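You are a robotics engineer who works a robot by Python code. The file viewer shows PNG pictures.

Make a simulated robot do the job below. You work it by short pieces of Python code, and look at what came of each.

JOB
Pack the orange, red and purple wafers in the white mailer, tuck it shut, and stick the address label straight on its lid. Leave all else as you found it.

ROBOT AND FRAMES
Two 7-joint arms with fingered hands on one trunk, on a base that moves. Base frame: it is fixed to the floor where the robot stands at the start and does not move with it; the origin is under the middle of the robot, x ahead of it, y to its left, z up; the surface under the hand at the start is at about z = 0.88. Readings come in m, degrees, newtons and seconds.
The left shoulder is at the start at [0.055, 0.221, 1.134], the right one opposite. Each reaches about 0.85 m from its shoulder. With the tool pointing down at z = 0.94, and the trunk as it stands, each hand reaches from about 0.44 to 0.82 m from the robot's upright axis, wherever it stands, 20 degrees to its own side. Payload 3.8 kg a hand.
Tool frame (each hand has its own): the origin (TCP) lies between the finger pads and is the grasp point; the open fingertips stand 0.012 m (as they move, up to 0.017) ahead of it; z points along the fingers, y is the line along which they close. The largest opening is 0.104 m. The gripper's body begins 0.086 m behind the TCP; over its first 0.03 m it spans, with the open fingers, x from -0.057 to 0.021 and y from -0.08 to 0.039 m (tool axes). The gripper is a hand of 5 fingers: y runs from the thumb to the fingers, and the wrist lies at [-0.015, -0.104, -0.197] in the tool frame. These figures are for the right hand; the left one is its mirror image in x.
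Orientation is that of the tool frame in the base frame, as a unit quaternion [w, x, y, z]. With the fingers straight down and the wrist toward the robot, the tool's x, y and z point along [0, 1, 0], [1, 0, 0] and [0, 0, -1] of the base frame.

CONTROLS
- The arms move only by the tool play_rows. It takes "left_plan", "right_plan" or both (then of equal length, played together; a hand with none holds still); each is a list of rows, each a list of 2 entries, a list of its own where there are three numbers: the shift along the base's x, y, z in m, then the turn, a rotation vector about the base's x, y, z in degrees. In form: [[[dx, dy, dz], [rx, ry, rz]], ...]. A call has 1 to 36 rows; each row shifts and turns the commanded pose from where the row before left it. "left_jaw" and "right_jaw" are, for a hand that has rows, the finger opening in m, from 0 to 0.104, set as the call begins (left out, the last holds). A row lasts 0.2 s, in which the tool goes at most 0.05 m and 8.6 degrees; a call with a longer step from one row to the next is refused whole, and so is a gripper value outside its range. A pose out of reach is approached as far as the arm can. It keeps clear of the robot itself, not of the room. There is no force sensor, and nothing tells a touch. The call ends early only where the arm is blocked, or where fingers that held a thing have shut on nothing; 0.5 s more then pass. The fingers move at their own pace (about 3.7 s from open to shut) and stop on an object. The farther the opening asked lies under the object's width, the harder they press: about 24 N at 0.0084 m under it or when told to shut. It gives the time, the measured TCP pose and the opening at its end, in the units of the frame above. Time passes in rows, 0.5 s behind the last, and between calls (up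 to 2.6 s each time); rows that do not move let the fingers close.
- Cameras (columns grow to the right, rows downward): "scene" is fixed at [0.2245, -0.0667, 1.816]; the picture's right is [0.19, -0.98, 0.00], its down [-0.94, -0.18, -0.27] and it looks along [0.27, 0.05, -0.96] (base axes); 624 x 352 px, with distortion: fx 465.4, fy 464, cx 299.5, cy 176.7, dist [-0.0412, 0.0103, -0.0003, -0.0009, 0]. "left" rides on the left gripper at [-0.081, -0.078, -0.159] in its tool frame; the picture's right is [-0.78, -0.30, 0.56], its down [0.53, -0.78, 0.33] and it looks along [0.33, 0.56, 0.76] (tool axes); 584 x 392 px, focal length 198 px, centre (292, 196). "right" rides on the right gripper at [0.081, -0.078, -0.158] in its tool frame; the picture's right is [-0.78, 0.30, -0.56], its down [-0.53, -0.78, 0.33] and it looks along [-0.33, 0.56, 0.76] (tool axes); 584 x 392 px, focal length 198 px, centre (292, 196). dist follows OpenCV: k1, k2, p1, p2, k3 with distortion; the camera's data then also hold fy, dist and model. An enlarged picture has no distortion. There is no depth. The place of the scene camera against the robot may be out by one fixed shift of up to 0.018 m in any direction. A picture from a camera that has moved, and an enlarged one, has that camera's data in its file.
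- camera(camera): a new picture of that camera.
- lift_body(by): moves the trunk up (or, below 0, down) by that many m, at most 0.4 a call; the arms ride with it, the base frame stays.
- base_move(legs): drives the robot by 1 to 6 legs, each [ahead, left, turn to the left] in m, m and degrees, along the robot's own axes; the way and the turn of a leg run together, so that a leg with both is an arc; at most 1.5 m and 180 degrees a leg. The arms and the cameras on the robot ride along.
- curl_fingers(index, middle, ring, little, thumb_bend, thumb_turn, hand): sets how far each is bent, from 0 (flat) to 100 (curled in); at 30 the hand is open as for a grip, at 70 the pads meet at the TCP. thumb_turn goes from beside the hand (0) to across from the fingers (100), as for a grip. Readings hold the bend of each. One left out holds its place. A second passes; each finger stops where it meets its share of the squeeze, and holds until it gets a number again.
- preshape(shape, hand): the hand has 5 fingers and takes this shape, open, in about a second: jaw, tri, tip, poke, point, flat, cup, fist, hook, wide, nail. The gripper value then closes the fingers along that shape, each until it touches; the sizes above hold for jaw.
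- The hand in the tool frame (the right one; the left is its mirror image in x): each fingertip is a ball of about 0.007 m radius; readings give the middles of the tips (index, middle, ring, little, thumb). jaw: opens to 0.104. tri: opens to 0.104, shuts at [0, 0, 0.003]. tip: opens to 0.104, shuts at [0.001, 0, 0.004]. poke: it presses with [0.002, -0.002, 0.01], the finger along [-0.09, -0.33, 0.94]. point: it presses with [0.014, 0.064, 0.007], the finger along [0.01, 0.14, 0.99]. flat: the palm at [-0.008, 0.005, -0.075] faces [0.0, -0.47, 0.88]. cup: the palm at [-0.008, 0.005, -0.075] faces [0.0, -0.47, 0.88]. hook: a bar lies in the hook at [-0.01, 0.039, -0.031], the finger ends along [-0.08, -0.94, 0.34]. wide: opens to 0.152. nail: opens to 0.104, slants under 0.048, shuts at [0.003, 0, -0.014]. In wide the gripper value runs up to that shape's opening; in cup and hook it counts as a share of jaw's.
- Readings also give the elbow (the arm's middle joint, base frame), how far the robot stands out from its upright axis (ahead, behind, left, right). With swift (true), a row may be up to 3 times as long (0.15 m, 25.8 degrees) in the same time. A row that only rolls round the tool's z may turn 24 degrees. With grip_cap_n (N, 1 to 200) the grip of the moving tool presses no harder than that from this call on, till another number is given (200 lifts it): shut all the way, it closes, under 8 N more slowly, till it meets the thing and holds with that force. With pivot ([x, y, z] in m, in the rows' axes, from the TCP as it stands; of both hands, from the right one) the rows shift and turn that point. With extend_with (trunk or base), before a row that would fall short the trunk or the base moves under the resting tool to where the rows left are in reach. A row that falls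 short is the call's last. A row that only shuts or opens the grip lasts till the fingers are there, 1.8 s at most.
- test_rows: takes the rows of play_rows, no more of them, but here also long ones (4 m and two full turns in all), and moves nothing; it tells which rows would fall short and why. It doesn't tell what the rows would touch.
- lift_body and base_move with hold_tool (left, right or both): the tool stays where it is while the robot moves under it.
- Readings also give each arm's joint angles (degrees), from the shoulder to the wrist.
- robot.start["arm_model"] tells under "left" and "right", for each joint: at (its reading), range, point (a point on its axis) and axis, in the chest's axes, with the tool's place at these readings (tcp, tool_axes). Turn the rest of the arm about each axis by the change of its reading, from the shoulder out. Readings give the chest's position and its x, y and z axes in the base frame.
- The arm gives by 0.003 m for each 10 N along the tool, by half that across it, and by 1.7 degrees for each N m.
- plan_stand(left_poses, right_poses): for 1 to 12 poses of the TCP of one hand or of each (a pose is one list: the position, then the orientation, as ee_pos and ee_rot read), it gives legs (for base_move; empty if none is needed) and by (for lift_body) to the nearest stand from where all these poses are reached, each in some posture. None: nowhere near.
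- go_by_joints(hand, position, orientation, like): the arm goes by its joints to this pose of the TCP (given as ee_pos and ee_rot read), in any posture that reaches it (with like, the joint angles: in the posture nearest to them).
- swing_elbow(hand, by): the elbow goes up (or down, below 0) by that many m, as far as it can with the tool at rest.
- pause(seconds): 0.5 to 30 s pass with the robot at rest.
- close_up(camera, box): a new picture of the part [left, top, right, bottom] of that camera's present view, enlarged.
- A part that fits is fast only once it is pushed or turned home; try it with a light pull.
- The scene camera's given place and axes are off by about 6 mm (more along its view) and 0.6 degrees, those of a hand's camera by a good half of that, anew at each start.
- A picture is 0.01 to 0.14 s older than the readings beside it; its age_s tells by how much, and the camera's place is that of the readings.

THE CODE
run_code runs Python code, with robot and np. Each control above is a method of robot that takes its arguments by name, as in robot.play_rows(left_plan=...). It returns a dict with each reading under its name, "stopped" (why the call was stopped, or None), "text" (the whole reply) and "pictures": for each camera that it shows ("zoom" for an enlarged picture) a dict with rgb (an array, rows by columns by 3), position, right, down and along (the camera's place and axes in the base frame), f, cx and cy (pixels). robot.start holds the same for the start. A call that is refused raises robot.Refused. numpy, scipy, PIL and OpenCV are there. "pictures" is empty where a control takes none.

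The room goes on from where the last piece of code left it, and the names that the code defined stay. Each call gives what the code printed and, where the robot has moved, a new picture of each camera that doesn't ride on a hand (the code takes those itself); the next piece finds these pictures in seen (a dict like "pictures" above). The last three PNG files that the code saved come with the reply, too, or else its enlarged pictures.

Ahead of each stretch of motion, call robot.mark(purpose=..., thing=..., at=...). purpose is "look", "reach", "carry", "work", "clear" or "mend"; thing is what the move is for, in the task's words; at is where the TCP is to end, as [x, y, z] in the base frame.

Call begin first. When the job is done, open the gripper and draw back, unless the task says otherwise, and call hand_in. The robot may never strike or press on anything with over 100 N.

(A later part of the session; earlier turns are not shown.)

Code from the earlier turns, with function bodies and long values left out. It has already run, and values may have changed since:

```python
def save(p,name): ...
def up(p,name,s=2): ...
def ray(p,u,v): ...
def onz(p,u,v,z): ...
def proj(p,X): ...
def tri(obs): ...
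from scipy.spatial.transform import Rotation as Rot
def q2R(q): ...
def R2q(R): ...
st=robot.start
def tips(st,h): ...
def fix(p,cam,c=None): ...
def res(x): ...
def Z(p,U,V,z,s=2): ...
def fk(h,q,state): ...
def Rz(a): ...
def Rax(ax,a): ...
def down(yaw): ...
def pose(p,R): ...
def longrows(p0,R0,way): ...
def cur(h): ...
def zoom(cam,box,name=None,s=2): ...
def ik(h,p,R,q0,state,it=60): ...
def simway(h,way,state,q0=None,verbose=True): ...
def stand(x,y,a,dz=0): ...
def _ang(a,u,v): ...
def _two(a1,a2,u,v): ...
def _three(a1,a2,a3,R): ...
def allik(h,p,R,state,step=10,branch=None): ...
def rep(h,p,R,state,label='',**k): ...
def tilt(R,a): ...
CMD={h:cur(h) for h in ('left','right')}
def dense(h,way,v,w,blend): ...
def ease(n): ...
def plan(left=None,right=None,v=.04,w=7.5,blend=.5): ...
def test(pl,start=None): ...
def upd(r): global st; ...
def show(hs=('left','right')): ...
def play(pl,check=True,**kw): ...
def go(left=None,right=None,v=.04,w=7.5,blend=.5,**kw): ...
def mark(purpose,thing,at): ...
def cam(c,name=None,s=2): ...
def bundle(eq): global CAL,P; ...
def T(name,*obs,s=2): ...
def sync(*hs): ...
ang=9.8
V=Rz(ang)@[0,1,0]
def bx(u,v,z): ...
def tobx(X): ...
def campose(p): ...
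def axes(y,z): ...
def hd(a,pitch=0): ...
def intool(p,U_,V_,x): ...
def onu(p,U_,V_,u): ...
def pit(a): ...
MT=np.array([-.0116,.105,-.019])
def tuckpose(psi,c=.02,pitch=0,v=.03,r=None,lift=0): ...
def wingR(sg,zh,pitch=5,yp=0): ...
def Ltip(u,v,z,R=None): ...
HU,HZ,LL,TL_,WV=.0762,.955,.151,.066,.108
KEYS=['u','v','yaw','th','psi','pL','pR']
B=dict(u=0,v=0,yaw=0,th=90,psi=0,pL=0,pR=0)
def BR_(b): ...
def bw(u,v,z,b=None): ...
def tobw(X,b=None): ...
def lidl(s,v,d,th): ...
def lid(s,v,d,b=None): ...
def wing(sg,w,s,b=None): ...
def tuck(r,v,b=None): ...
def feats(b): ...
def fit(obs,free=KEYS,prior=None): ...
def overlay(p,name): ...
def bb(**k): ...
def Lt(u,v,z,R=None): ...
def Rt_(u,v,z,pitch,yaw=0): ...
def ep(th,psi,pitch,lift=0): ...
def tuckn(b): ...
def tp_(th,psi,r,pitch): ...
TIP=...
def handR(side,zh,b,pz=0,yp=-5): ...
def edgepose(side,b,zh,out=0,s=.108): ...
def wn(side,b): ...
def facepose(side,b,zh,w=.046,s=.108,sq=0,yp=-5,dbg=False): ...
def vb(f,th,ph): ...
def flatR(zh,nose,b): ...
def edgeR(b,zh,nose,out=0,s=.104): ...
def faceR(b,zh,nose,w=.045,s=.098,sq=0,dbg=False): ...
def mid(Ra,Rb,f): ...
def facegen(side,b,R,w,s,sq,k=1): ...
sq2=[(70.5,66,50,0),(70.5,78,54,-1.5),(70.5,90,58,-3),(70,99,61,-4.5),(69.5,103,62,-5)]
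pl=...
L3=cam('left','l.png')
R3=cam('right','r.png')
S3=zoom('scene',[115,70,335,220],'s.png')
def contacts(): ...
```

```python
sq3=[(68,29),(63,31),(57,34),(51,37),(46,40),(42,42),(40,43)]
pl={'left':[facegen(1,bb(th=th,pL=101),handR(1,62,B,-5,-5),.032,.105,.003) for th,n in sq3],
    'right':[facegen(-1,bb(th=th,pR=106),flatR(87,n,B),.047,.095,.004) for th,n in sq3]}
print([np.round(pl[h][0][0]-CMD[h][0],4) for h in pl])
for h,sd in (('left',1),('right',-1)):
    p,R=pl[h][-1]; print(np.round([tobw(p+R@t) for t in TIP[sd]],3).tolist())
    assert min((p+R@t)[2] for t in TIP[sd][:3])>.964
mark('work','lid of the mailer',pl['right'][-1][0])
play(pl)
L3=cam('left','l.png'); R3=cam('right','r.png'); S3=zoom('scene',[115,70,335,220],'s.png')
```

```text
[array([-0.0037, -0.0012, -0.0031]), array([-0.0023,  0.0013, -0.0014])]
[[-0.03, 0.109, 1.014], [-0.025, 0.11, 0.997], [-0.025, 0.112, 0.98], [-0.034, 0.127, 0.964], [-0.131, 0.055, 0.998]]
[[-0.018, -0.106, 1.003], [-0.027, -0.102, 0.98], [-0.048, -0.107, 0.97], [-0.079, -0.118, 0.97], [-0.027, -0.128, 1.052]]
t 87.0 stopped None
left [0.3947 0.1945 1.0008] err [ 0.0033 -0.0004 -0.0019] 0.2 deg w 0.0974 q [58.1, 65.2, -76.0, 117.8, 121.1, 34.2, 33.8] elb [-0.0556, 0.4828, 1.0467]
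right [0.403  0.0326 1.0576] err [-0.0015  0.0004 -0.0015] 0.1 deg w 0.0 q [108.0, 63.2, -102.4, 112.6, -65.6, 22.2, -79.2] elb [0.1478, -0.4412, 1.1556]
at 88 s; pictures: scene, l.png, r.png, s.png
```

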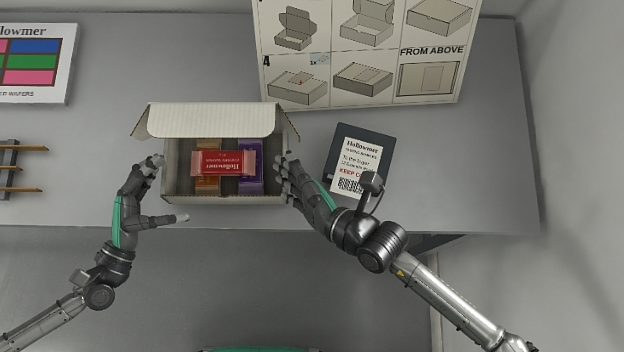

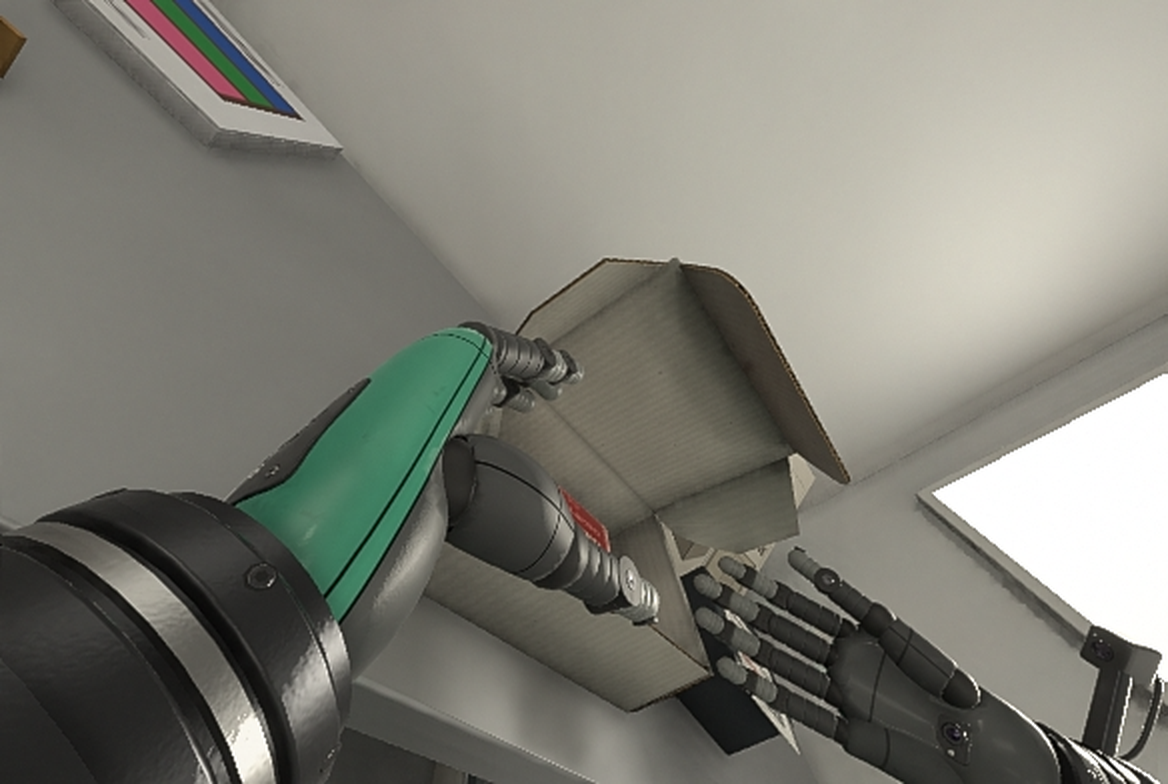

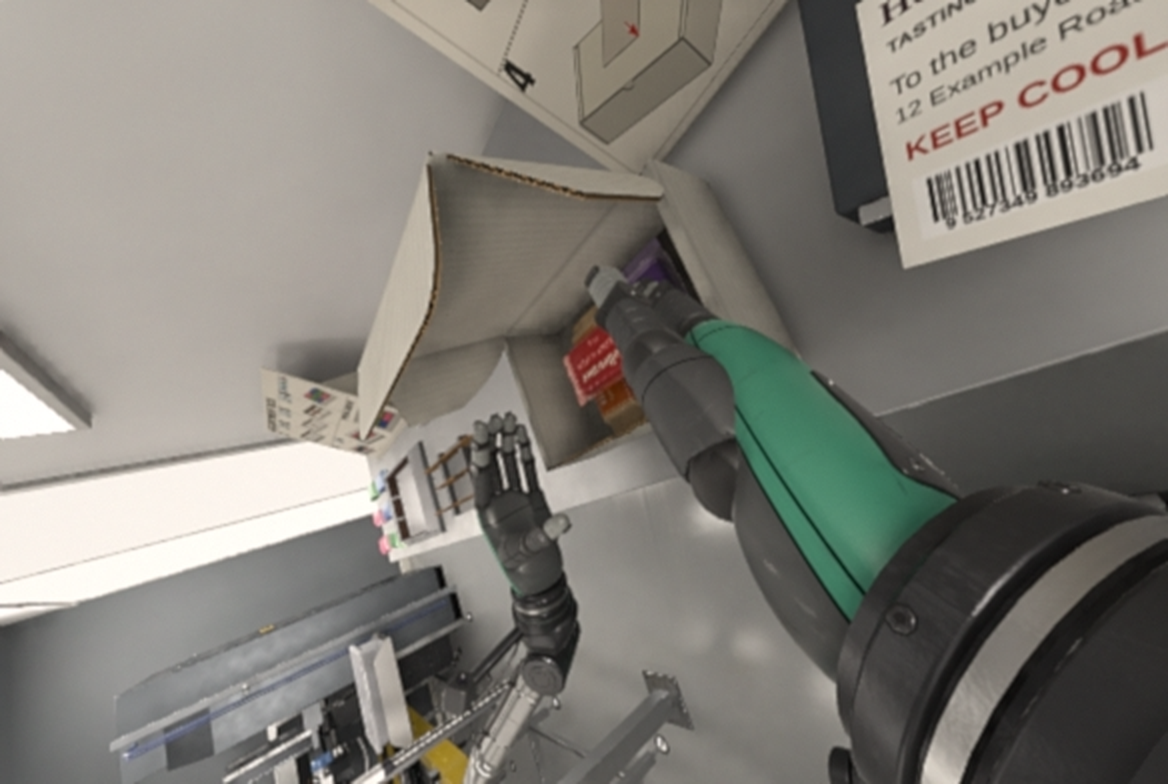

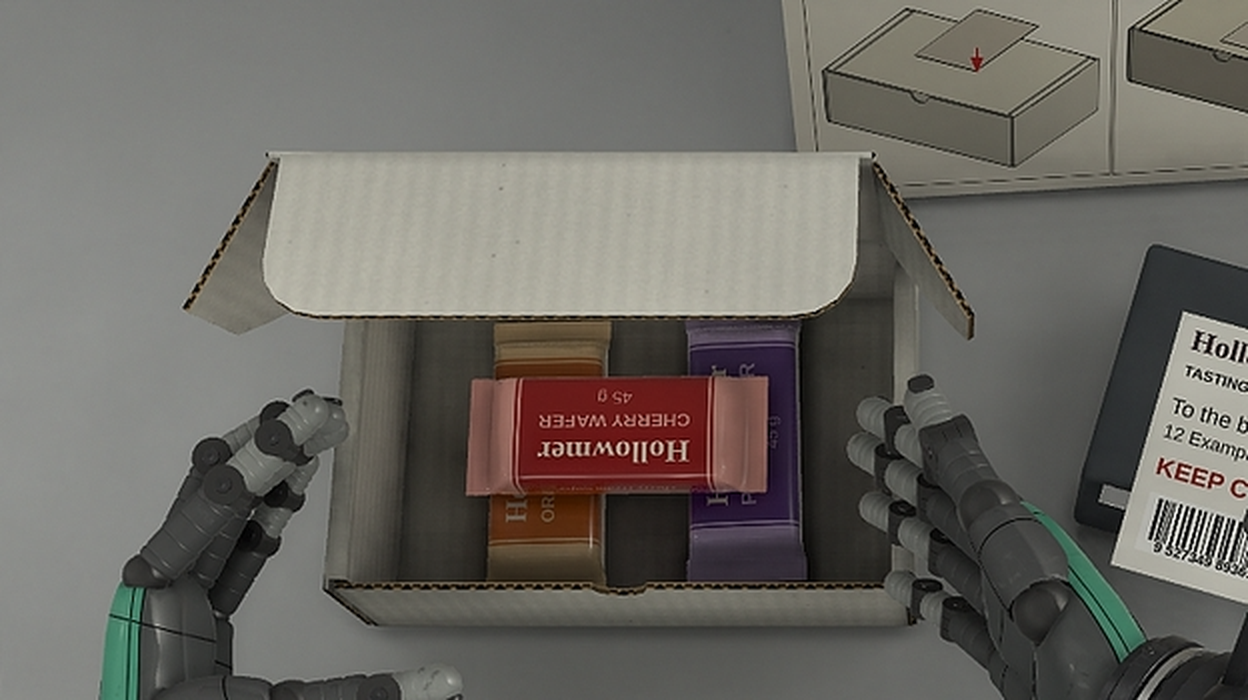

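```python
B.update(pL=58,pR=60,th=78)
fit([(S3,'FL',323,586),(S3,'FRb',915,624),(S3,'wR',968,311),(S3,'wL',185,309),(S3,'lidR',876,153),(S3,'lidL',267,153),(S3,'tL-tR',550,317),(S3,'FL-FR',800,584),
     (L3,'lidL',676,258),(L3,'wL',606,258),(L3,'wR',798,536),(L3,'tL-tR',800,386),(L3,'FR',712,675),(R3,'FL',547,469),(R3,'lidR',431,152),(R3,'BR',654,159),(R3,'wR',572,194)])
contacts()
def cornerL(b,hdg=15,gap=.0545,s=.105,w=.045,lean=0,out=0,df=None):
    """thumb on the left side flap, fingertips behind the lid"""
    o=lid(0,0,0,b); es=lid(1,0,0,b)-o; ev=lid(0,1,0,b)-o; ed=lid(0,0,1,b)-o; a=np.radians(hdg)
    R=Rax(ev,-lean)@axes(-np.sin(a)*ev-np.cos(a)*ed,-np.cos(a)*ev+np.sin(a)*ed)
    th_=wing(1,w,s,b)+.0085*wn(1,b)+out*ev; p=th_-R@[0,-gap/2,.003]
    if df is not None:
        dd=max((p+R@[x,gap/2,z]-o)@ed for x,z in ((-.006,.004),(.011,.004),(.028,0))); p=p+ed*(df-dd)
    return p,R
print(tobx(fk('left',st['left_joint angles'],st)[2][1]))
for hdg in (12,15,20):
    way=[(CMD['left'][0]+.05*V+[0,0,.03],CMD['left'][1]),cornerL(B,hdg,out=.02,lean=5),cornerL(bb(pL=102),hdg,lean=5),cornerL(bb(pL=102,th=55),hdg),cornerL(bb(pL=102,th=30),hdg,lean=-5),cornerL(bb(pL=60,th=0),45,lean=-5)]
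    print(hdg,test({'left':way}))
simway('left',way,st)
```

```text
{'u': -0.0069, 'v': 0.0076, 'yaw': 1.2, 'th': 78.7, 'psi': 67.3, 'pL': 53.0, 'pR': 56.6} res mm [0.8 1.4 1.1 1.1 2.1 0.8 3.1 0.3 2.3 3.  0.1 0.7 1.1 4.  2.1 4.8 5.7]
left [array([ 0.0684,  0.0746, -0.046 ]), array([ 0.0679,  0.0567, -0.0485]), array([ 0.0727,  0.0406, -0.0478])] [[-0.019, 0.112, 1.012], [-0.017, 0.11, 0.994], [-0.017, 0.113, 0.978], [-0.026, 0.128, 0.962], [-0.123, 0.058, 0.996]]
right [array([ 0.0676,  0.0646, -0.0498]), array([ 0.0753,  0.0435, -0.0604]), array([ 0.0969,  0.0363, -0.0702])] [[-0.019, -0.104, 1.002], [-0.027, -0.099, 0.979], [-0.048, -0.103, 0.967], [-0.079, -0.114, 0.968], [-0.029, -0.124, 1.05]]
[-0.592   0.201   1.1362]
12 every row is in reach
15 every row is in reach
20 left hand would fall short: row 2 (row 2: the arm is stretched; short by 0.007 m and 3.0 degrees; another posture of the arm reaches the last pose; with extend_with the robot looks for a place from which the rows are in reach)
[0.383 0.244 1.033] q [ 59.  75. -73. 120. 117.  29.  43.] err 0.000 elb [-0.09  0.5   1.08] wr [0.18 0.33 0.99]
[0.503 0.285 1.059] q [  93.   26. -111.   19.   28.   81.  151.] err 0.013 elb [0.12 0.36 1.1 ] wr [0.42 0.49 1.04]
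[0.499 0.228 1.056] q [  95.   28. -111.   33.   28.   72.  147.] err 0.001 elb [0.12 0.37 1.11] wr [0.43 0.44 1.03]
[0.463 0.221 1.03 ] q [  92.   36. -106.   47.   28.   70.  122.] err 0.000 elb [0.09 0.4  1.1 ] wr [0.41 0.44 1.  ]
[0.441 0.217 0.99 ] q [  86.   36. -102.   46.   27.   76.  100.] err 0.000 elb [0.09 0.4  1.07] wr [0.39 0.43 0.96]
[0.433 0.236 0.942] q [  93.   33. -109.   40.    8.   82.   78.] err 0.000 elb [0.1  0.39 1.1 ] wr [0.41 0.45 1.01]
at 90 s; pictures: scene
```

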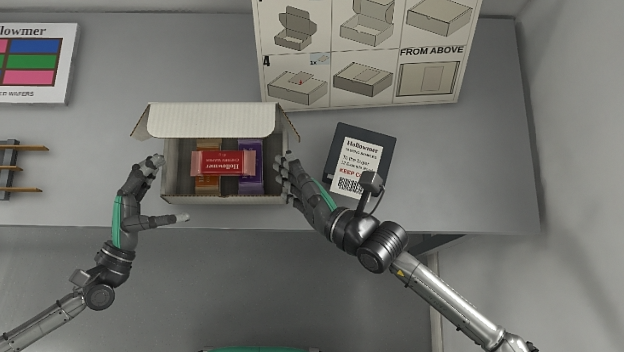

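```python
Vb=BR_(B)@[0,1,0]; Ub=BR_(B)@[1,0,0]
CMD['left']=(CMD['left'][0]+[.002,0,-.001],CMD['left'][1]); CMD['right']=(CMD['right'][0]+[-.001,0,-.001],CMD['right'][1])
Lc=cornerL(B,15,w=.048,out=.006,lean=5); Lb=cornerL(B,8,w=.048,out=.024,lean=5); La=(bw(-.005,.178,1.05),cornerL(B,-8,lean=0)[1])
Rc=facegen(-1,B,flatR(87,43,B),.052,.103,-.006)
pl=plan(left=[(CMD['left'][0]+.06*Vb+[0,0,.02],mid(CMD['left'][1],La[1],.4)),La,Lb,Lc],right=[(bw(-.022,-.165,1.025)-Rc[1]@MT,Rc[1]),(Rc[0]-.012*Vb,Rc[1]),Rc],blend=.35,v=.03)
for (p,R),(p2,R2_) in zip(pl['left'],pl['right']): print(np.round([tobw(p+R@t) for t in ([.011,.03,.004],[.011,.05,.004],[0,-.03,.003])]+[tobw(p2+R2_@MT)],3).tolist())
print(tobw(wing(1,.0635,.121)),tobw(wing(1,.0635,.068)),tobw(wing(-1,.0635,.1)))
print(test(pl))
```

```text
[[-0.044, 0.106, 0.997], [-0.026, 0.115, 0.999], [-0.099, 0.081, 1.002], [-0.027, -0.104, 0.982]]
[[-0.043, 0.124, 1.004], [-0.025, 0.132, 1.006], [-0.1, 0.102, 1.008], [-0.026, -0.114, 0.989]]
[[-0.04, 0.149, 1.014], [-0.022, 0.156, 1.017], [-0.098, 0.13, 1.017], [-0.025, -0.128, 0.999]]
[[-0.019, 0.162, 1.025], [-0.0, 0.168, 1.028], [-0.078, 0.147, 1.027], [-0.024, -0.142, 1.009]]
[[0.007, 0.171, 1.036], [0.026, 0.175, 1.04], [-0.053, 0.16, 1.037], [-0.022, -0.155, 1.019]]
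[[0.032, 0.175, 1.046], [0.052, 0.178, 1.05], [-0.029, 0.17, 1.044], [-0.015, -0.163, 1.028]]
[[0.056, 0.168, 1.051], [0.075, 0.167, 1.056], [-0.005, 0.169, 1.048], [-0.002, -0.163, 1.037]]
[[0.076, 0.157, 1.056], [0.096, 0.154, 1.061], [0.016, 0.166, 1.05], [0.011, -0.16, 1.045]]
[[0.079, 0.142, 1.056], [0.098, 0.137, 1.062], [0.02, 0.156, 1.051], [0.017, -0.153, 1.048]]
[[0.079, 0.134, 1.056], [0.098, 0.129, 1.062], [0.021, 0.15, 1.051], [0.018, -0.149, 1.048]]
[0.0028 0.1462 1.0637] [0.0131 0.1462 1.0118] [ 0.0046 -0.1429  1.0427]
every row is in reach
at 92 s; pictures: scene
```

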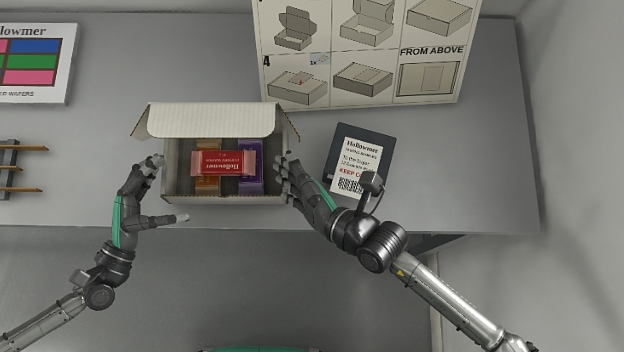

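```python
mark('mend','side flaps of the mailer',Lc[0])
play(pl,left_jaw=.038)
fr=(.1,.32,.55,.76,.92,1)
pl={'left':[cornerL(bb(pL=53+52*f),15,w=.048-.005*f,lean=5,out=-.002*f) for f in fr],
    'right':[facegen(-1,bb(pR=57+47*f),flatR(87,43,B),.052-.005*f,.103,.003*f) for f in fr]}
mark('work','side flaps of the mailer',pl['left'][-1][0])
play(pl)
L3=cam('left','l.png'); R3=cam('right','r.png'); S3=zoom('scene',[115,70,335,220],'s.png')
print(st['left_fingertips'])
```

```text
t 95.2 stopped None
left [0.5018 0.2747 1.0576] err [-0.001  -0.     -0.0015] 0.1 deg w 0.0366 q [90.6, 31.0, -97.5, 29.1, 17.1, 72.0, 150.4] elb [0.1081, 0.3849, 1.0977]
right [ 0.4564 -0.0094  1.1283] err [-0.0005  0.0002  0.0006] 0.2 deg w 0.0 q [109.4, 61.7, -93.6, 97.8, -49.5, 38.1, -93.7] elb [0.1516, -0.4338, 1.1655]
t 96.8 stopped None
left [0.5005 0.2278 1.0556] err [-0.0011  0.0008 -0.0014] 0.1 deg w 0.0401 q [90.8, 35.4, -96.3, 45.1, 17.1, 60.8, 147.3] elb [0.0942, 0.3998, 1.0955]
right [0.4406 0.0342 1.1263] err [ 0.001  -0.0016  0.0003] 0.3 deg w 0.0 q [111.8, 57.8, -96.4, 101.7, -56.5, 32.7, -83.6] elb [0.1643, -0.4163, 1.1718]
[[-0.0056, 0.0248, 0.004], [0.0115, 0.0261, 0.0039], [0.0278, 0.0271, -0.0001], [0.0428, 0.0289, -0.0127], [-0.0003, -0.0277, 0.0034]]
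at 97 s; pictures: scene, l.png, r.png, s.png
```

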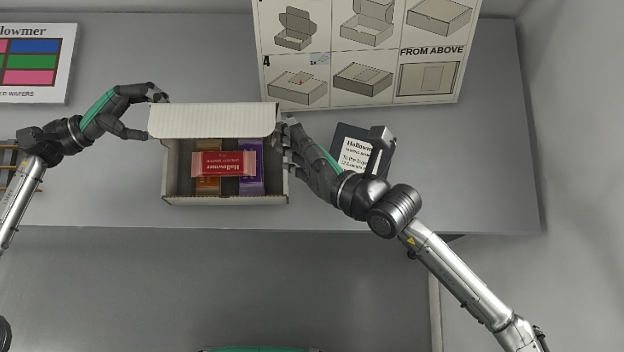

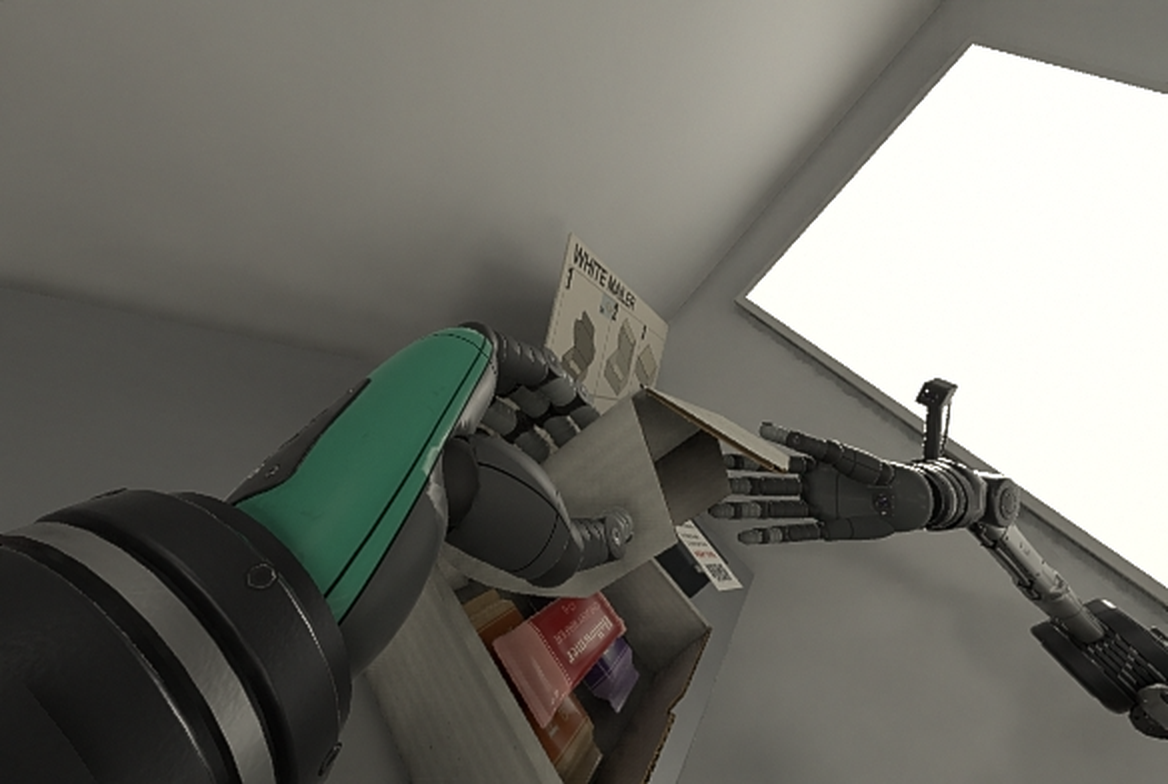

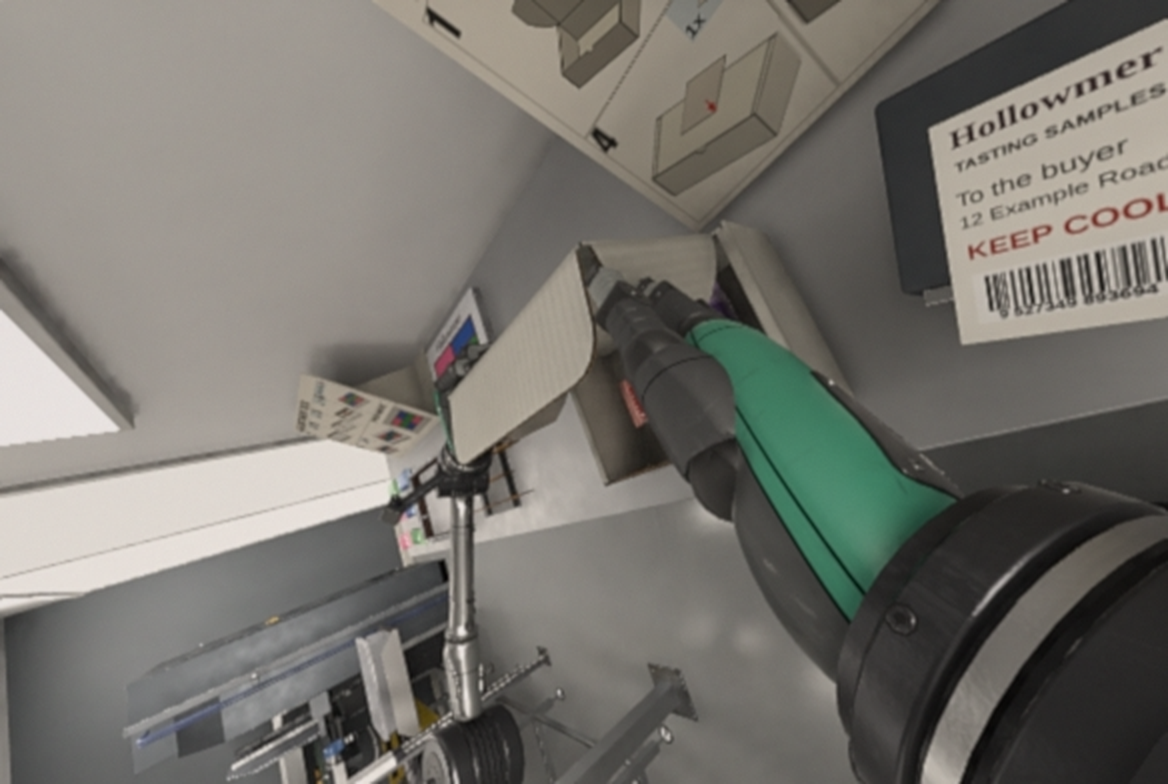

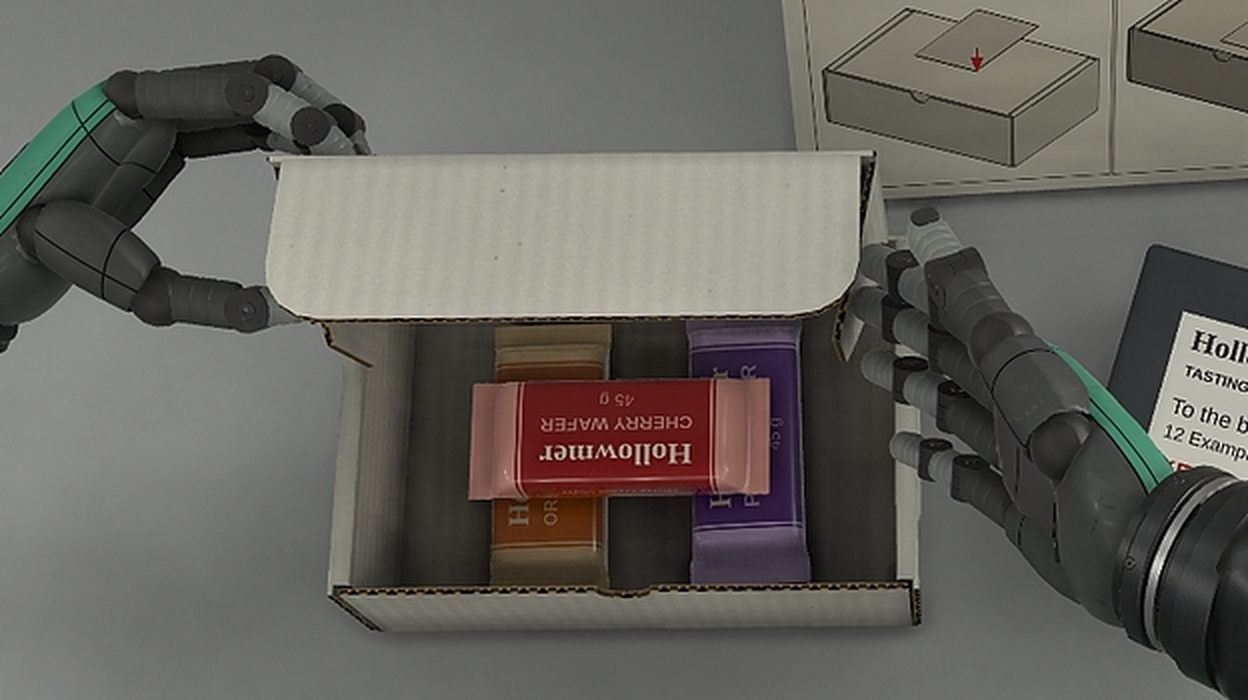

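```python
B.update(pL=103,pR=104)
fit([(S3,'FL',327,592),(S3,'FR',920,587),(S3,'FRb',920,625),(S3,'wR',838,337),(S3,'wL',328,340),(S3,'wL2',371,365),(S3,'lidR',877,151),(S3,'lidL',267,156),(S3,'tL-tR',550,319),
     (L3,'lidL',644,388),(L3,'wL',677,541),(L3,'FR',712,627),(R3,'FL',607,486),(R3,'lidR',580,243),(R3,'BR',723,222)])
contacts()
def lidc(X):
    o=lid(0,0,0); return np.array([(X-o)@(lid(*e)-o) for e in np.eye(3)])
print([lidc(t) for t in tips(st,'left')])
assert B['pL']>97 and B['pR']>97
sq3=[(75,5,.104),(69,4.5,.102),(62,4,.101),(55,3,.1),(48,2,.1),(43,1,.1),(40,0,.1)]
pl={'left':[cornerL(bb(pL=B['pL'],th=th),15,w=.043,s=s_,lean=ln,out=-.002,df=-.007) for th,ln,s_ in sq3],
    'right':[facegen(-1,bb(pR=B['pR'],th=th+1),flatR(87,43,B),.046,.104,.003) for th,ln,s_ in sq3]}
print([np.round(pl[h][0][0]-CMD[h][0],4) for h in pl])
for h in pl:
    p,R=pl[h][-1]; print(np.round([tobw(p+R@t) for t in st[h+'_fingertips']],3).tolist())
mark('work','lid of the mailer',pl['left'][-1][0])
play(pl)
L3=cam('left','l.png'); R3=cam('right','r.png'); S3=zoom('scene',[115,80,335,230],'s.png')
```

```text
{'u': -0.008, 'v': 0.006, 'yaw': 1.7, 'th': 78.7, 'psi': 72.1, 'pL': 102.4, 'pR': 104.2} res mm [1.4 1.  1.8 0.8 0.7 1.5 1.  1.6 0.  0.7 0.4 0.9 2.7 1.2 1. ]
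left [array([-0.0025,  0.1133, -0.0183]), array([-0.0051,  0.0964, -0.0192]), array([-0.0092,  0.0803, -0.0165])] [[0.06, 0.091, 1.067], [0.066, 0.09, 1.051], [0.073, 0.094, 1.036], [0.082, 0.105, 1.023], [0.013, 0.105, 1.048]]
right [array([0.0325, 0.1248, 0.0068]), array([0.0449, 0.1026, 0.0067]), array([0.0671, 0.0964, 0.0151])] [[0.019, -0.107, 1.071], [0.012, -0.104, 1.047], [-0.01, -0.106, 1.036], [-0.041, -0.117, 1.037], [0.009, -0.127, 1.119]]
[array([ 0.1133,  0.0906, -0.0064]), array([ 0.0964,  0.0903, -0.0091]), array([ 0.0803,  0.0938, -0.0125]), array([ 0.0658,  0.1054, -0.0189]), array([0.1037, 0.1053, 0.0434])]
[array([-0.0092, -0.0012, -0.0039]), array([-0.0034, -0.0032, -0.0021])]
[[-0.002, 0.091, 1.026], [0.012, 0.09, 1.016], [0.026, 0.094, 1.007], [0.041, 0.106, 1.002], [-0.03, 0.105, 0.984]]
[[-0.024, -0.108, 1.012], [-0.031, -0.105, 0.988], [-0.053, -0.108, 0.977], [-0.084, -0.12, 0.978], [-0.034, -0.129, 1.06]]
t 98.7 stopped None
left [0.4499 0.2172 1.0084] err [0.0004 0.0001 0.0031] 0.4 deg w 0.0364 q [80.1, 39.8, -88.3, 53.0, 21.3, 68.3, 105.5] elb [0.07, 0.4188, 1.0592]
right [0.3976 0.0207 1.0687] err [-0.0011 -0.0019  0.0013] 0.1 deg w 0.0959 q [108.9, 65.3, -101.3, 112.7, -59.5, 25.6, -85.2] elb [0.1401, -0.4434, 1.1566]
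at 99 s; pictures: scene, l.png, r.png, s.png
```

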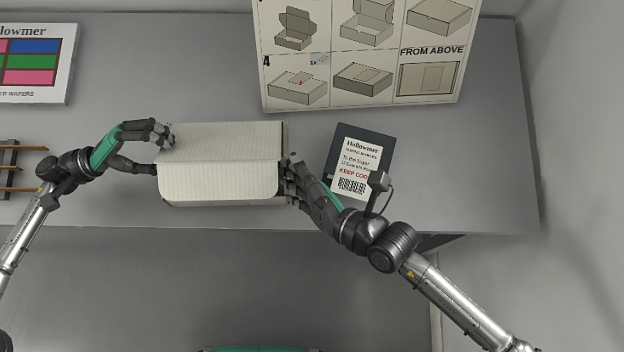

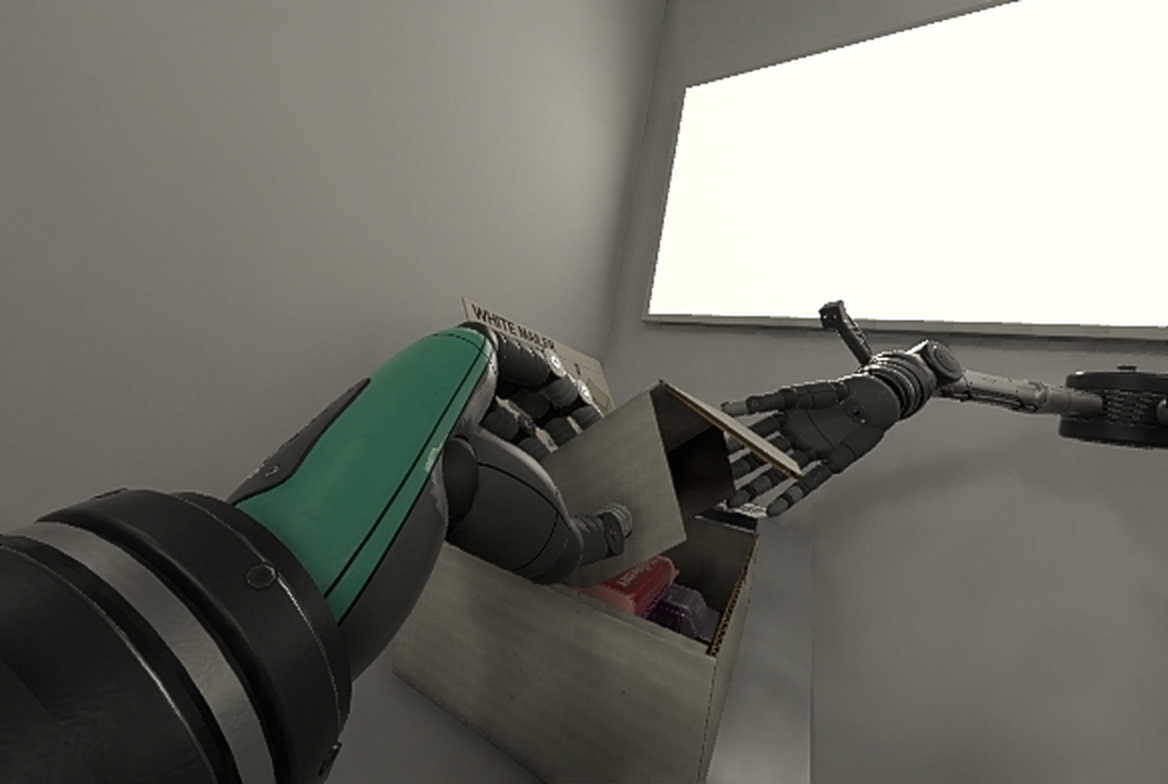

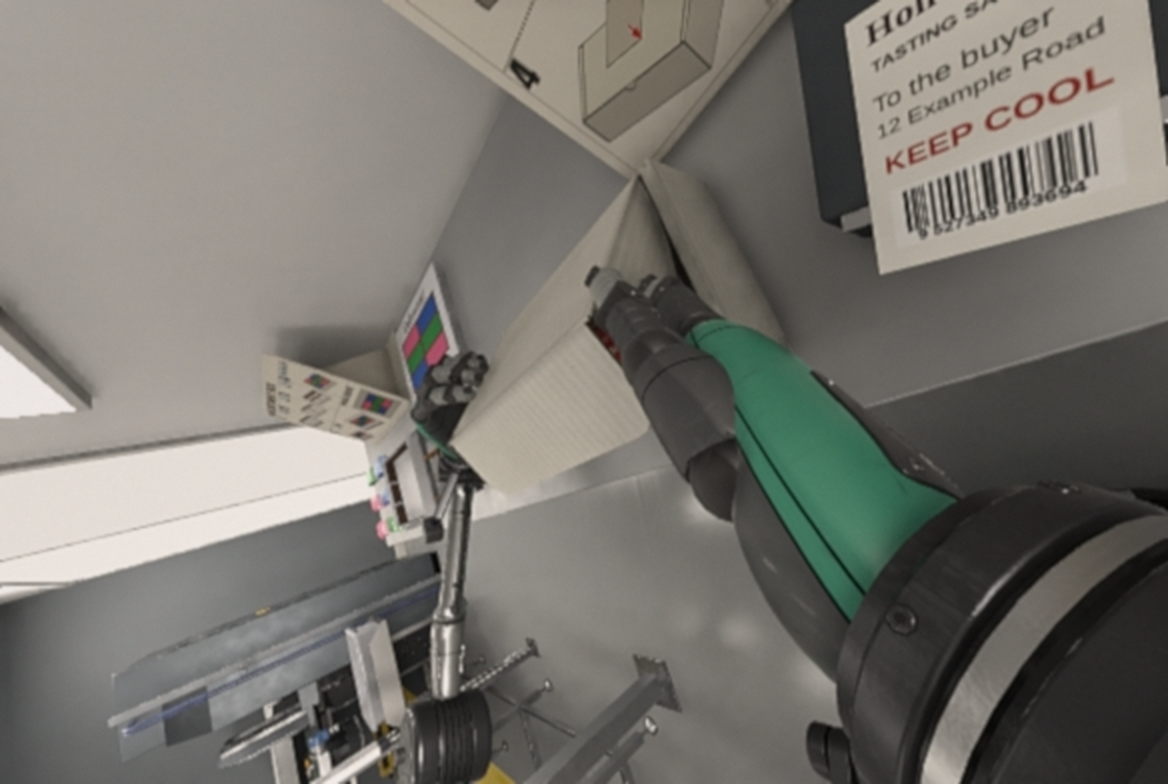

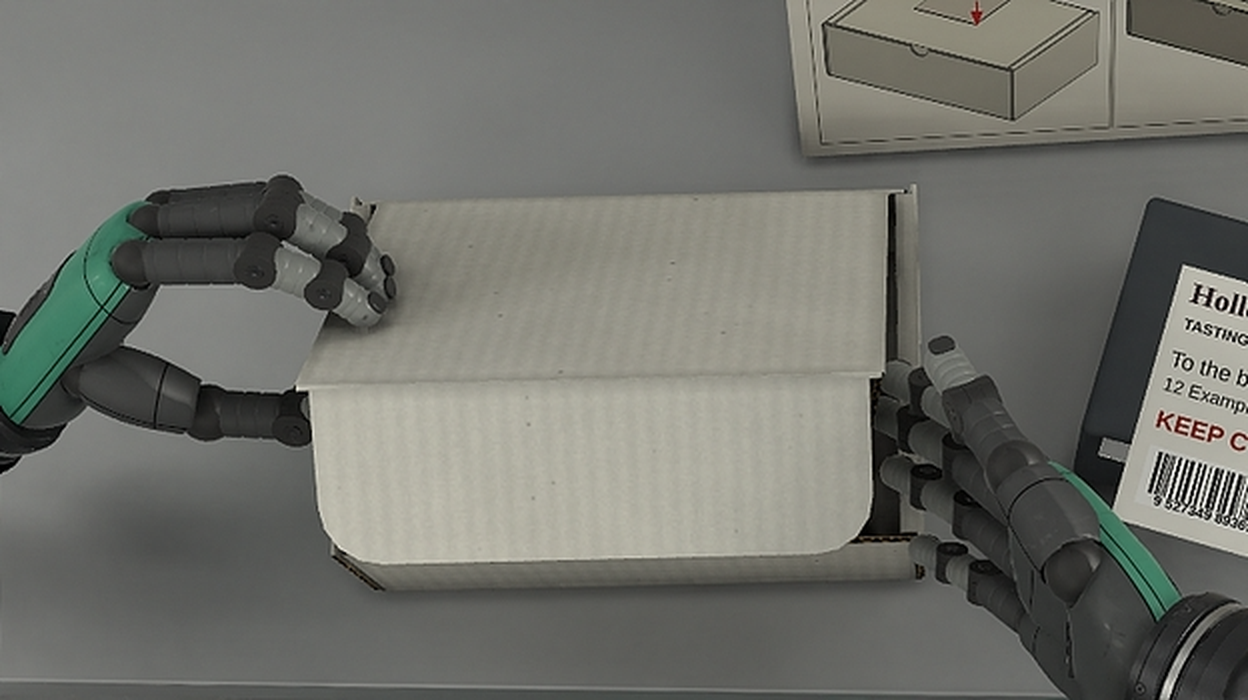

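```python
B.update(th=42)
fit([(S3,'FL',330,550),(S3,'FLb',376,590),(S3,'FRb',923,579),(S3,'BR',918,186),(S3,'BL',354,198),(S3,'lidR',885,374),(S3,'lidL',295,389),(S3,'tL-tR',600,559),
     (L3,'lidL',660,380),(L3,'wL',686,538),(L3,'FR',759,532),(L3,'FL',716,660),(L3,'BLb',392,668),(R3,'BR',654,159),(R3,'tL-tR',580,462)],free=KEYS[:6])
contacts(); print([lidc(t) for t in tips(st,'left')]); print(st['left_fingertips'])
print(tobw(tuck(0,0)),tobw(tuck(TL_,0)))
for h,p in (('left',L3),('right',R3)):
    t,Rt=campose(p); print(Rz(-ang)@(t-CMD[h][0]),Rz(-ang)@np.degrees(Rot.from_matrix(Rt@CMD[h][1].T).as_rotvec()))
overlay(L3,'l.png')
```

```text
{'u': -0.0108, 'v': 0.0055, 'yaw': 2.3, 'th': 40.9, 'psi': 69.8, 'pL': 104.1, 'pR': 104.2} res mm [1.9 0.9 0.9 1.7 1.  1.4 1.  1.2 2.  0.9 2.4 1.9 1.7 5.2 0.6]
left [array([-0.0038,  0.1046, -0.0183]), array([-0.0043,  0.0885, -0.0189]), array([-0.0035,  0.0709, -0.0151])] [[0.002, 0.091, 1.03], [0.015, 0.091, 1.02], [0.027, 0.094, 1.007], [0.04, 0.107, 1.0], [-0.025, 0.105, 0.989]]
right [array([0.0219, 0.1128, 0.0086]), array([0.0441, 0.1038, 0.0082]), array([0.0649, 0.1131, 0.0175])] [[-0.024, -0.111, 1.011], [-0.032, -0.105, 0.989], [-0.053, -0.109, 0.978], [-0.084, -0.12, 0.979], [-0.034, -0.13, 1.061]]
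[array([ 0.1046,  0.0911, -0.0081]), array([ 0.0885,  0.0907, -0.0088]), array([ 0.0709,  0.0942, -0.0071]), array([ 0.0567,  0.1065, -0.0103]), array([0.0985, 0.1053, 0.0406])]
[[-0.0056, 0.0248, 0.004], [0.0106, 0.0253, 0.0041], [0.0281, 0.0224, 0.0011], [0.0422, 0.0221, -0.0117], [-0.0004, -0.026, 0.0029]]
[-0.038   0.      1.0538] [-0.0957  0.      1.0219]
[-0.0018  0.0007  0.004 ] [-0.4908 -0.21    0.1704]
[-0.0015 -0.0043 -0.0008] [-0.0792  0.0886 -0.1087]
at 99 s; pictures: l.png
```

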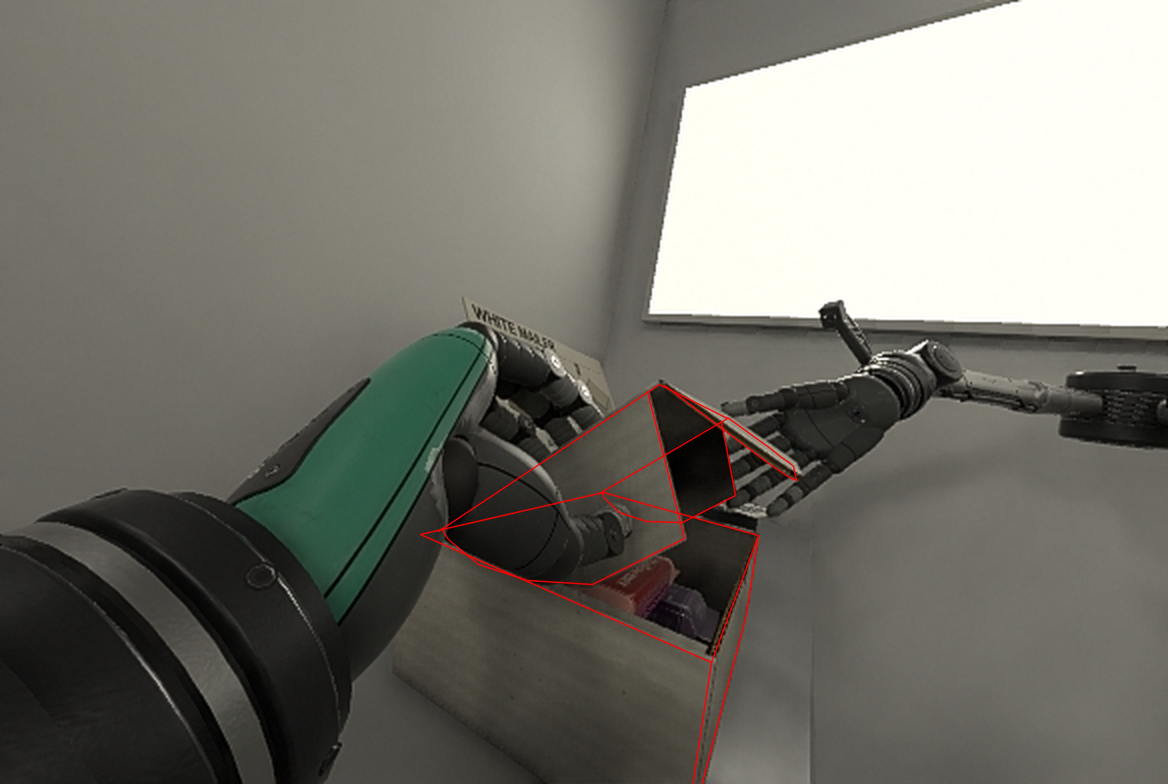

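```python
Vb=BR_(B)@[0,1,0]; Ub=BR_(B)@[1,0,0]
RG=np.array([.028,.0235,.001])
def holdL(th,hdg,lean,s=.072,v=None,d=-.0055):
    b=bb(th=th); R=cornerL(b,hdg,lean=lean)[1]; v=.094-.007*np.radians(hdg-15) if v is None else v
    return lid(s,v,d,b)-R@RG,R
print(holdL(40.9,15,-1)[0]-CMD['left'][0])
RT=Rz(B['yaw']+14)@pit(4)
def tuckR(th,psi,r,off=0,v=.04):
    b=bb(th=th,psi=psi); return tuck(r,v,b)+(.008+off)*tuckn(b)-RT@MT,RT
R0_=CMD['right'][1]; Ra,Rb=mid(R0_,RT,.25),mid(R0_,RT,.55)
lw=[holdL(40.9-8*f,15+43*f,-1-4*f) for f in (.25,.5,.75,1)]
pl=plan(left=lw,right=[(CMD['right'][0]-.018*Vb+[0,0,.004],R0_),(bw(-.075,-.135,1.03)-Ra@MT,Ra),(bw(-.105,-.08,1.05)-Rb@MT,Rb),tuckR(33,70,.048,.008)],blend=.35,w=8)
n=len(pl['right']); pl['left']=[holdL(40.9-8*f,15+43*f,-1-4*f) for f in np.r_[ease(7),np.ones(n-7)]]
for (p,R),(p2,R2_) in zip(pl['right'],pl['left']): print(np.round([tobw(p+R@t) for t in TIP[-1][[0,1,3,4]]]+[tobw(p2+R2_@[0,-.026,.003])],3).tolist())
print(test(pl))
```

```text
[-0.002  -0.0007  0.003 ]
[[-0.023, -0.116, 1.014], [-0.032, -0.112, 0.991], [-0.084, -0.128, 0.981], [-0.033, -0.137, 1.063], [-0.028, 0.107, 0.989]]
[[-0.029, -0.126, 1.022], [-0.038, -0.124, 0.998], [-0.089, -0.141, 0.987], [-0.04, -0.145, 1.071], [-0.027, 0.111, 0.988]]
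[[-0.043, -0.128, 1.033], [-0.051, -0.129, 1.008], [-0.1, -0.15, 0.997], [-0.056, -0.143, 1.083], [-0.027, 0.117, 0.989]]
[[-0.058, -0.129, 1.044], [-0.064, -0.133, 1.02], [-0.111, -0.158, 1.008], [-0.073, -0.139, 1.096], [-0.025, 0.122, 0.99]]
[[-0.071, -0.125, 1.054], [-0.075, -0.132, 1.03], [-0.12, -0.161, 1.018], [-0.089, -0.131, 1.105], [-0.023, 0.126, 0.991]]
[[-0.08, -0.112, 1.059], [-0.082, -0.121, 1.036], [-0.125, -0.154, 1.025], [-0.1, -0.113, 1.109], [-0.021, 0.129, 0.993]]
[[-0.089, -0.096, 1.063], [-0.09, -0.108, 1.041], [-0.13, -0.144, 1.031], [-0.112, -0.093, 1.112], [-0.021, 0.13, 0.994]]
[[-0.099, -0.08, 1.067], [-0.097, -0.094, 1.046], [-0.135, -0.133, 1.038], [-0.125, -0.073, 1.114], [-0.021, 0.13, 0.994]]
[[-0.107, -0.062, 1.068], [-0.103, -0.078, 1.049], [-0.138, -0.12, 1.043], [-0.137, -0.052, 1.113], [-0.021, 0.13, 0.994]]
[[-0.108, -0.043, 1.064], [-0.102, -0.061, 1.047], [-0.134, -0.105, 1.044], [-0.14, -0.03, 1.105], [-0.021, 0.13, 0.994]]
[[-0.107, -0.023, 1.058], [-0.099, -0.042, 1.043], [-0.129, -0.088, 1.043], [-0.143, -0.008, 1.096], [-0.021, 0.13, 0.994]]
[[-0.108, -0.002, 1.051], [-0.098, -0.023, 1.039], [-0.125, -0.07, 1.042], [-0.146, 0.014, 1.085], [-0.021, 0.13, 0.994]]
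[[-0.109, 0.018, 1.043], [-0.097, -0.002, 1.034], [-0.122, -0.051, 1.041], [-0.15, 0.036, 1.073], [-0.021, 0.13, 0.994]]
[[-0.111, 0.04, 1.034], [-0.097, 0.019, 1.028], [-0.119, -0.03, 1.039], [-0.155, 0.058, 1.06], [-0.021, 0.13, 0.994]]
[[-0.112, 0.054, 1.028], [-0.098, 0.034, 1.023], [-0.119, -0.015, 1.037], [-0.158, 0.073, 1.05], [-0.021, 0.13, 0.994]]
[[-0.113, 0.061, 1.024], [-0.098, 0.04, 1.021], [-0.118, -0.009, 1.036], [-0.159, 0.079, 1.046], [-0.021, 0.13, 0.994]]
left hand would fall short: row 5, 6 (row 5: the arm is stretched; short by 0.003 m and 7.0 degrees; the last pose is in reach with the trunk moved by -0.1 m; with extend_with the robot looks for a place from which the rows are in reach)
at 99 s; pictures: scene
```

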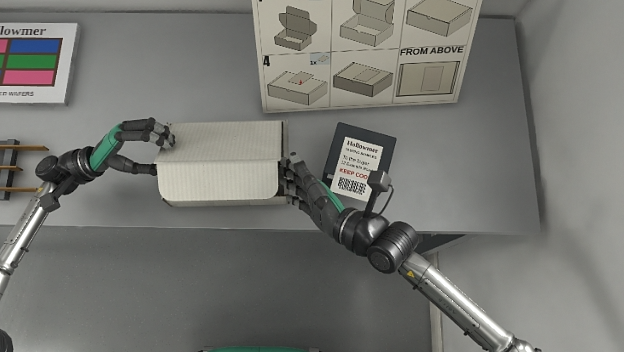

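```python
def holdL(th,hdg=38,lean=-4,s=.072,v=None,d=-.0055,gy=.034):
    b=bb(th=th); R=cornerL(b,hdg,lean=lean)[1]; v=.094-.007*np.radians(hdg-15)*.7 if v is None else v
    return lid(s,v,d,b)-R@[.028,gy,.0005],R
fs=np.r_[ease(6),np.ones(n-6)]; gs=np.clip(np.arange(n)/2.5,0,1)
pl['left']=[holdL(40.9-7*f,15+23*f,-1-3*f,gy=.0235+.0105*g) for f,g in zip(fs,gs)]
print([np.round(tobw(p+R@[0,-.035,.003]),3) for p,R in pl['left'][:6]])
print(test({'left':pl['left']+[holdL(t) for t in (25,15,5,0)]}))
mark('reach','front flap of the mailer',pl['right'][-1][0])
play(pl,left_jaw=.054)
L3=cam('left','l.png'); R3=cam('right','r.png'); S3=zoom('scene',[115,80,335,230],'s.png')
```

```text
[array([-0.034,  0.108,  0.982]), array([-0.036,  0.113,  0.978]), array([-0.038,  0.121,  0.974]), array([-0.038,  0.127,  0.973]), array([-0.037,  0.131,  0.973]), array([-0.037,  0.133,  0.973])]
every row is in reach
t 102.3 stopped None
left [0.436  0.2273 0.9977] err [-0.0007  0.0006  0.0017] 0.2 deg w 0.0542 q [90.0, 30.7, -97.1, 34.1, 5.8, 85.1, 115.0] elb [0.1079, 0.3832, 1.0883]
right [0.2768 0.1026 0.9937] err [ 0.0004 -0.0006 -0.0012] 0.3 deg w 0.0001 q [130.0, 26.1, -107.4, 123.7, -110.8, 66.8, -90.7] elb [0.2062, -0.2805, 1.2686]
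at 102 s; pictures: scene, l.png, r.png, s.png
```

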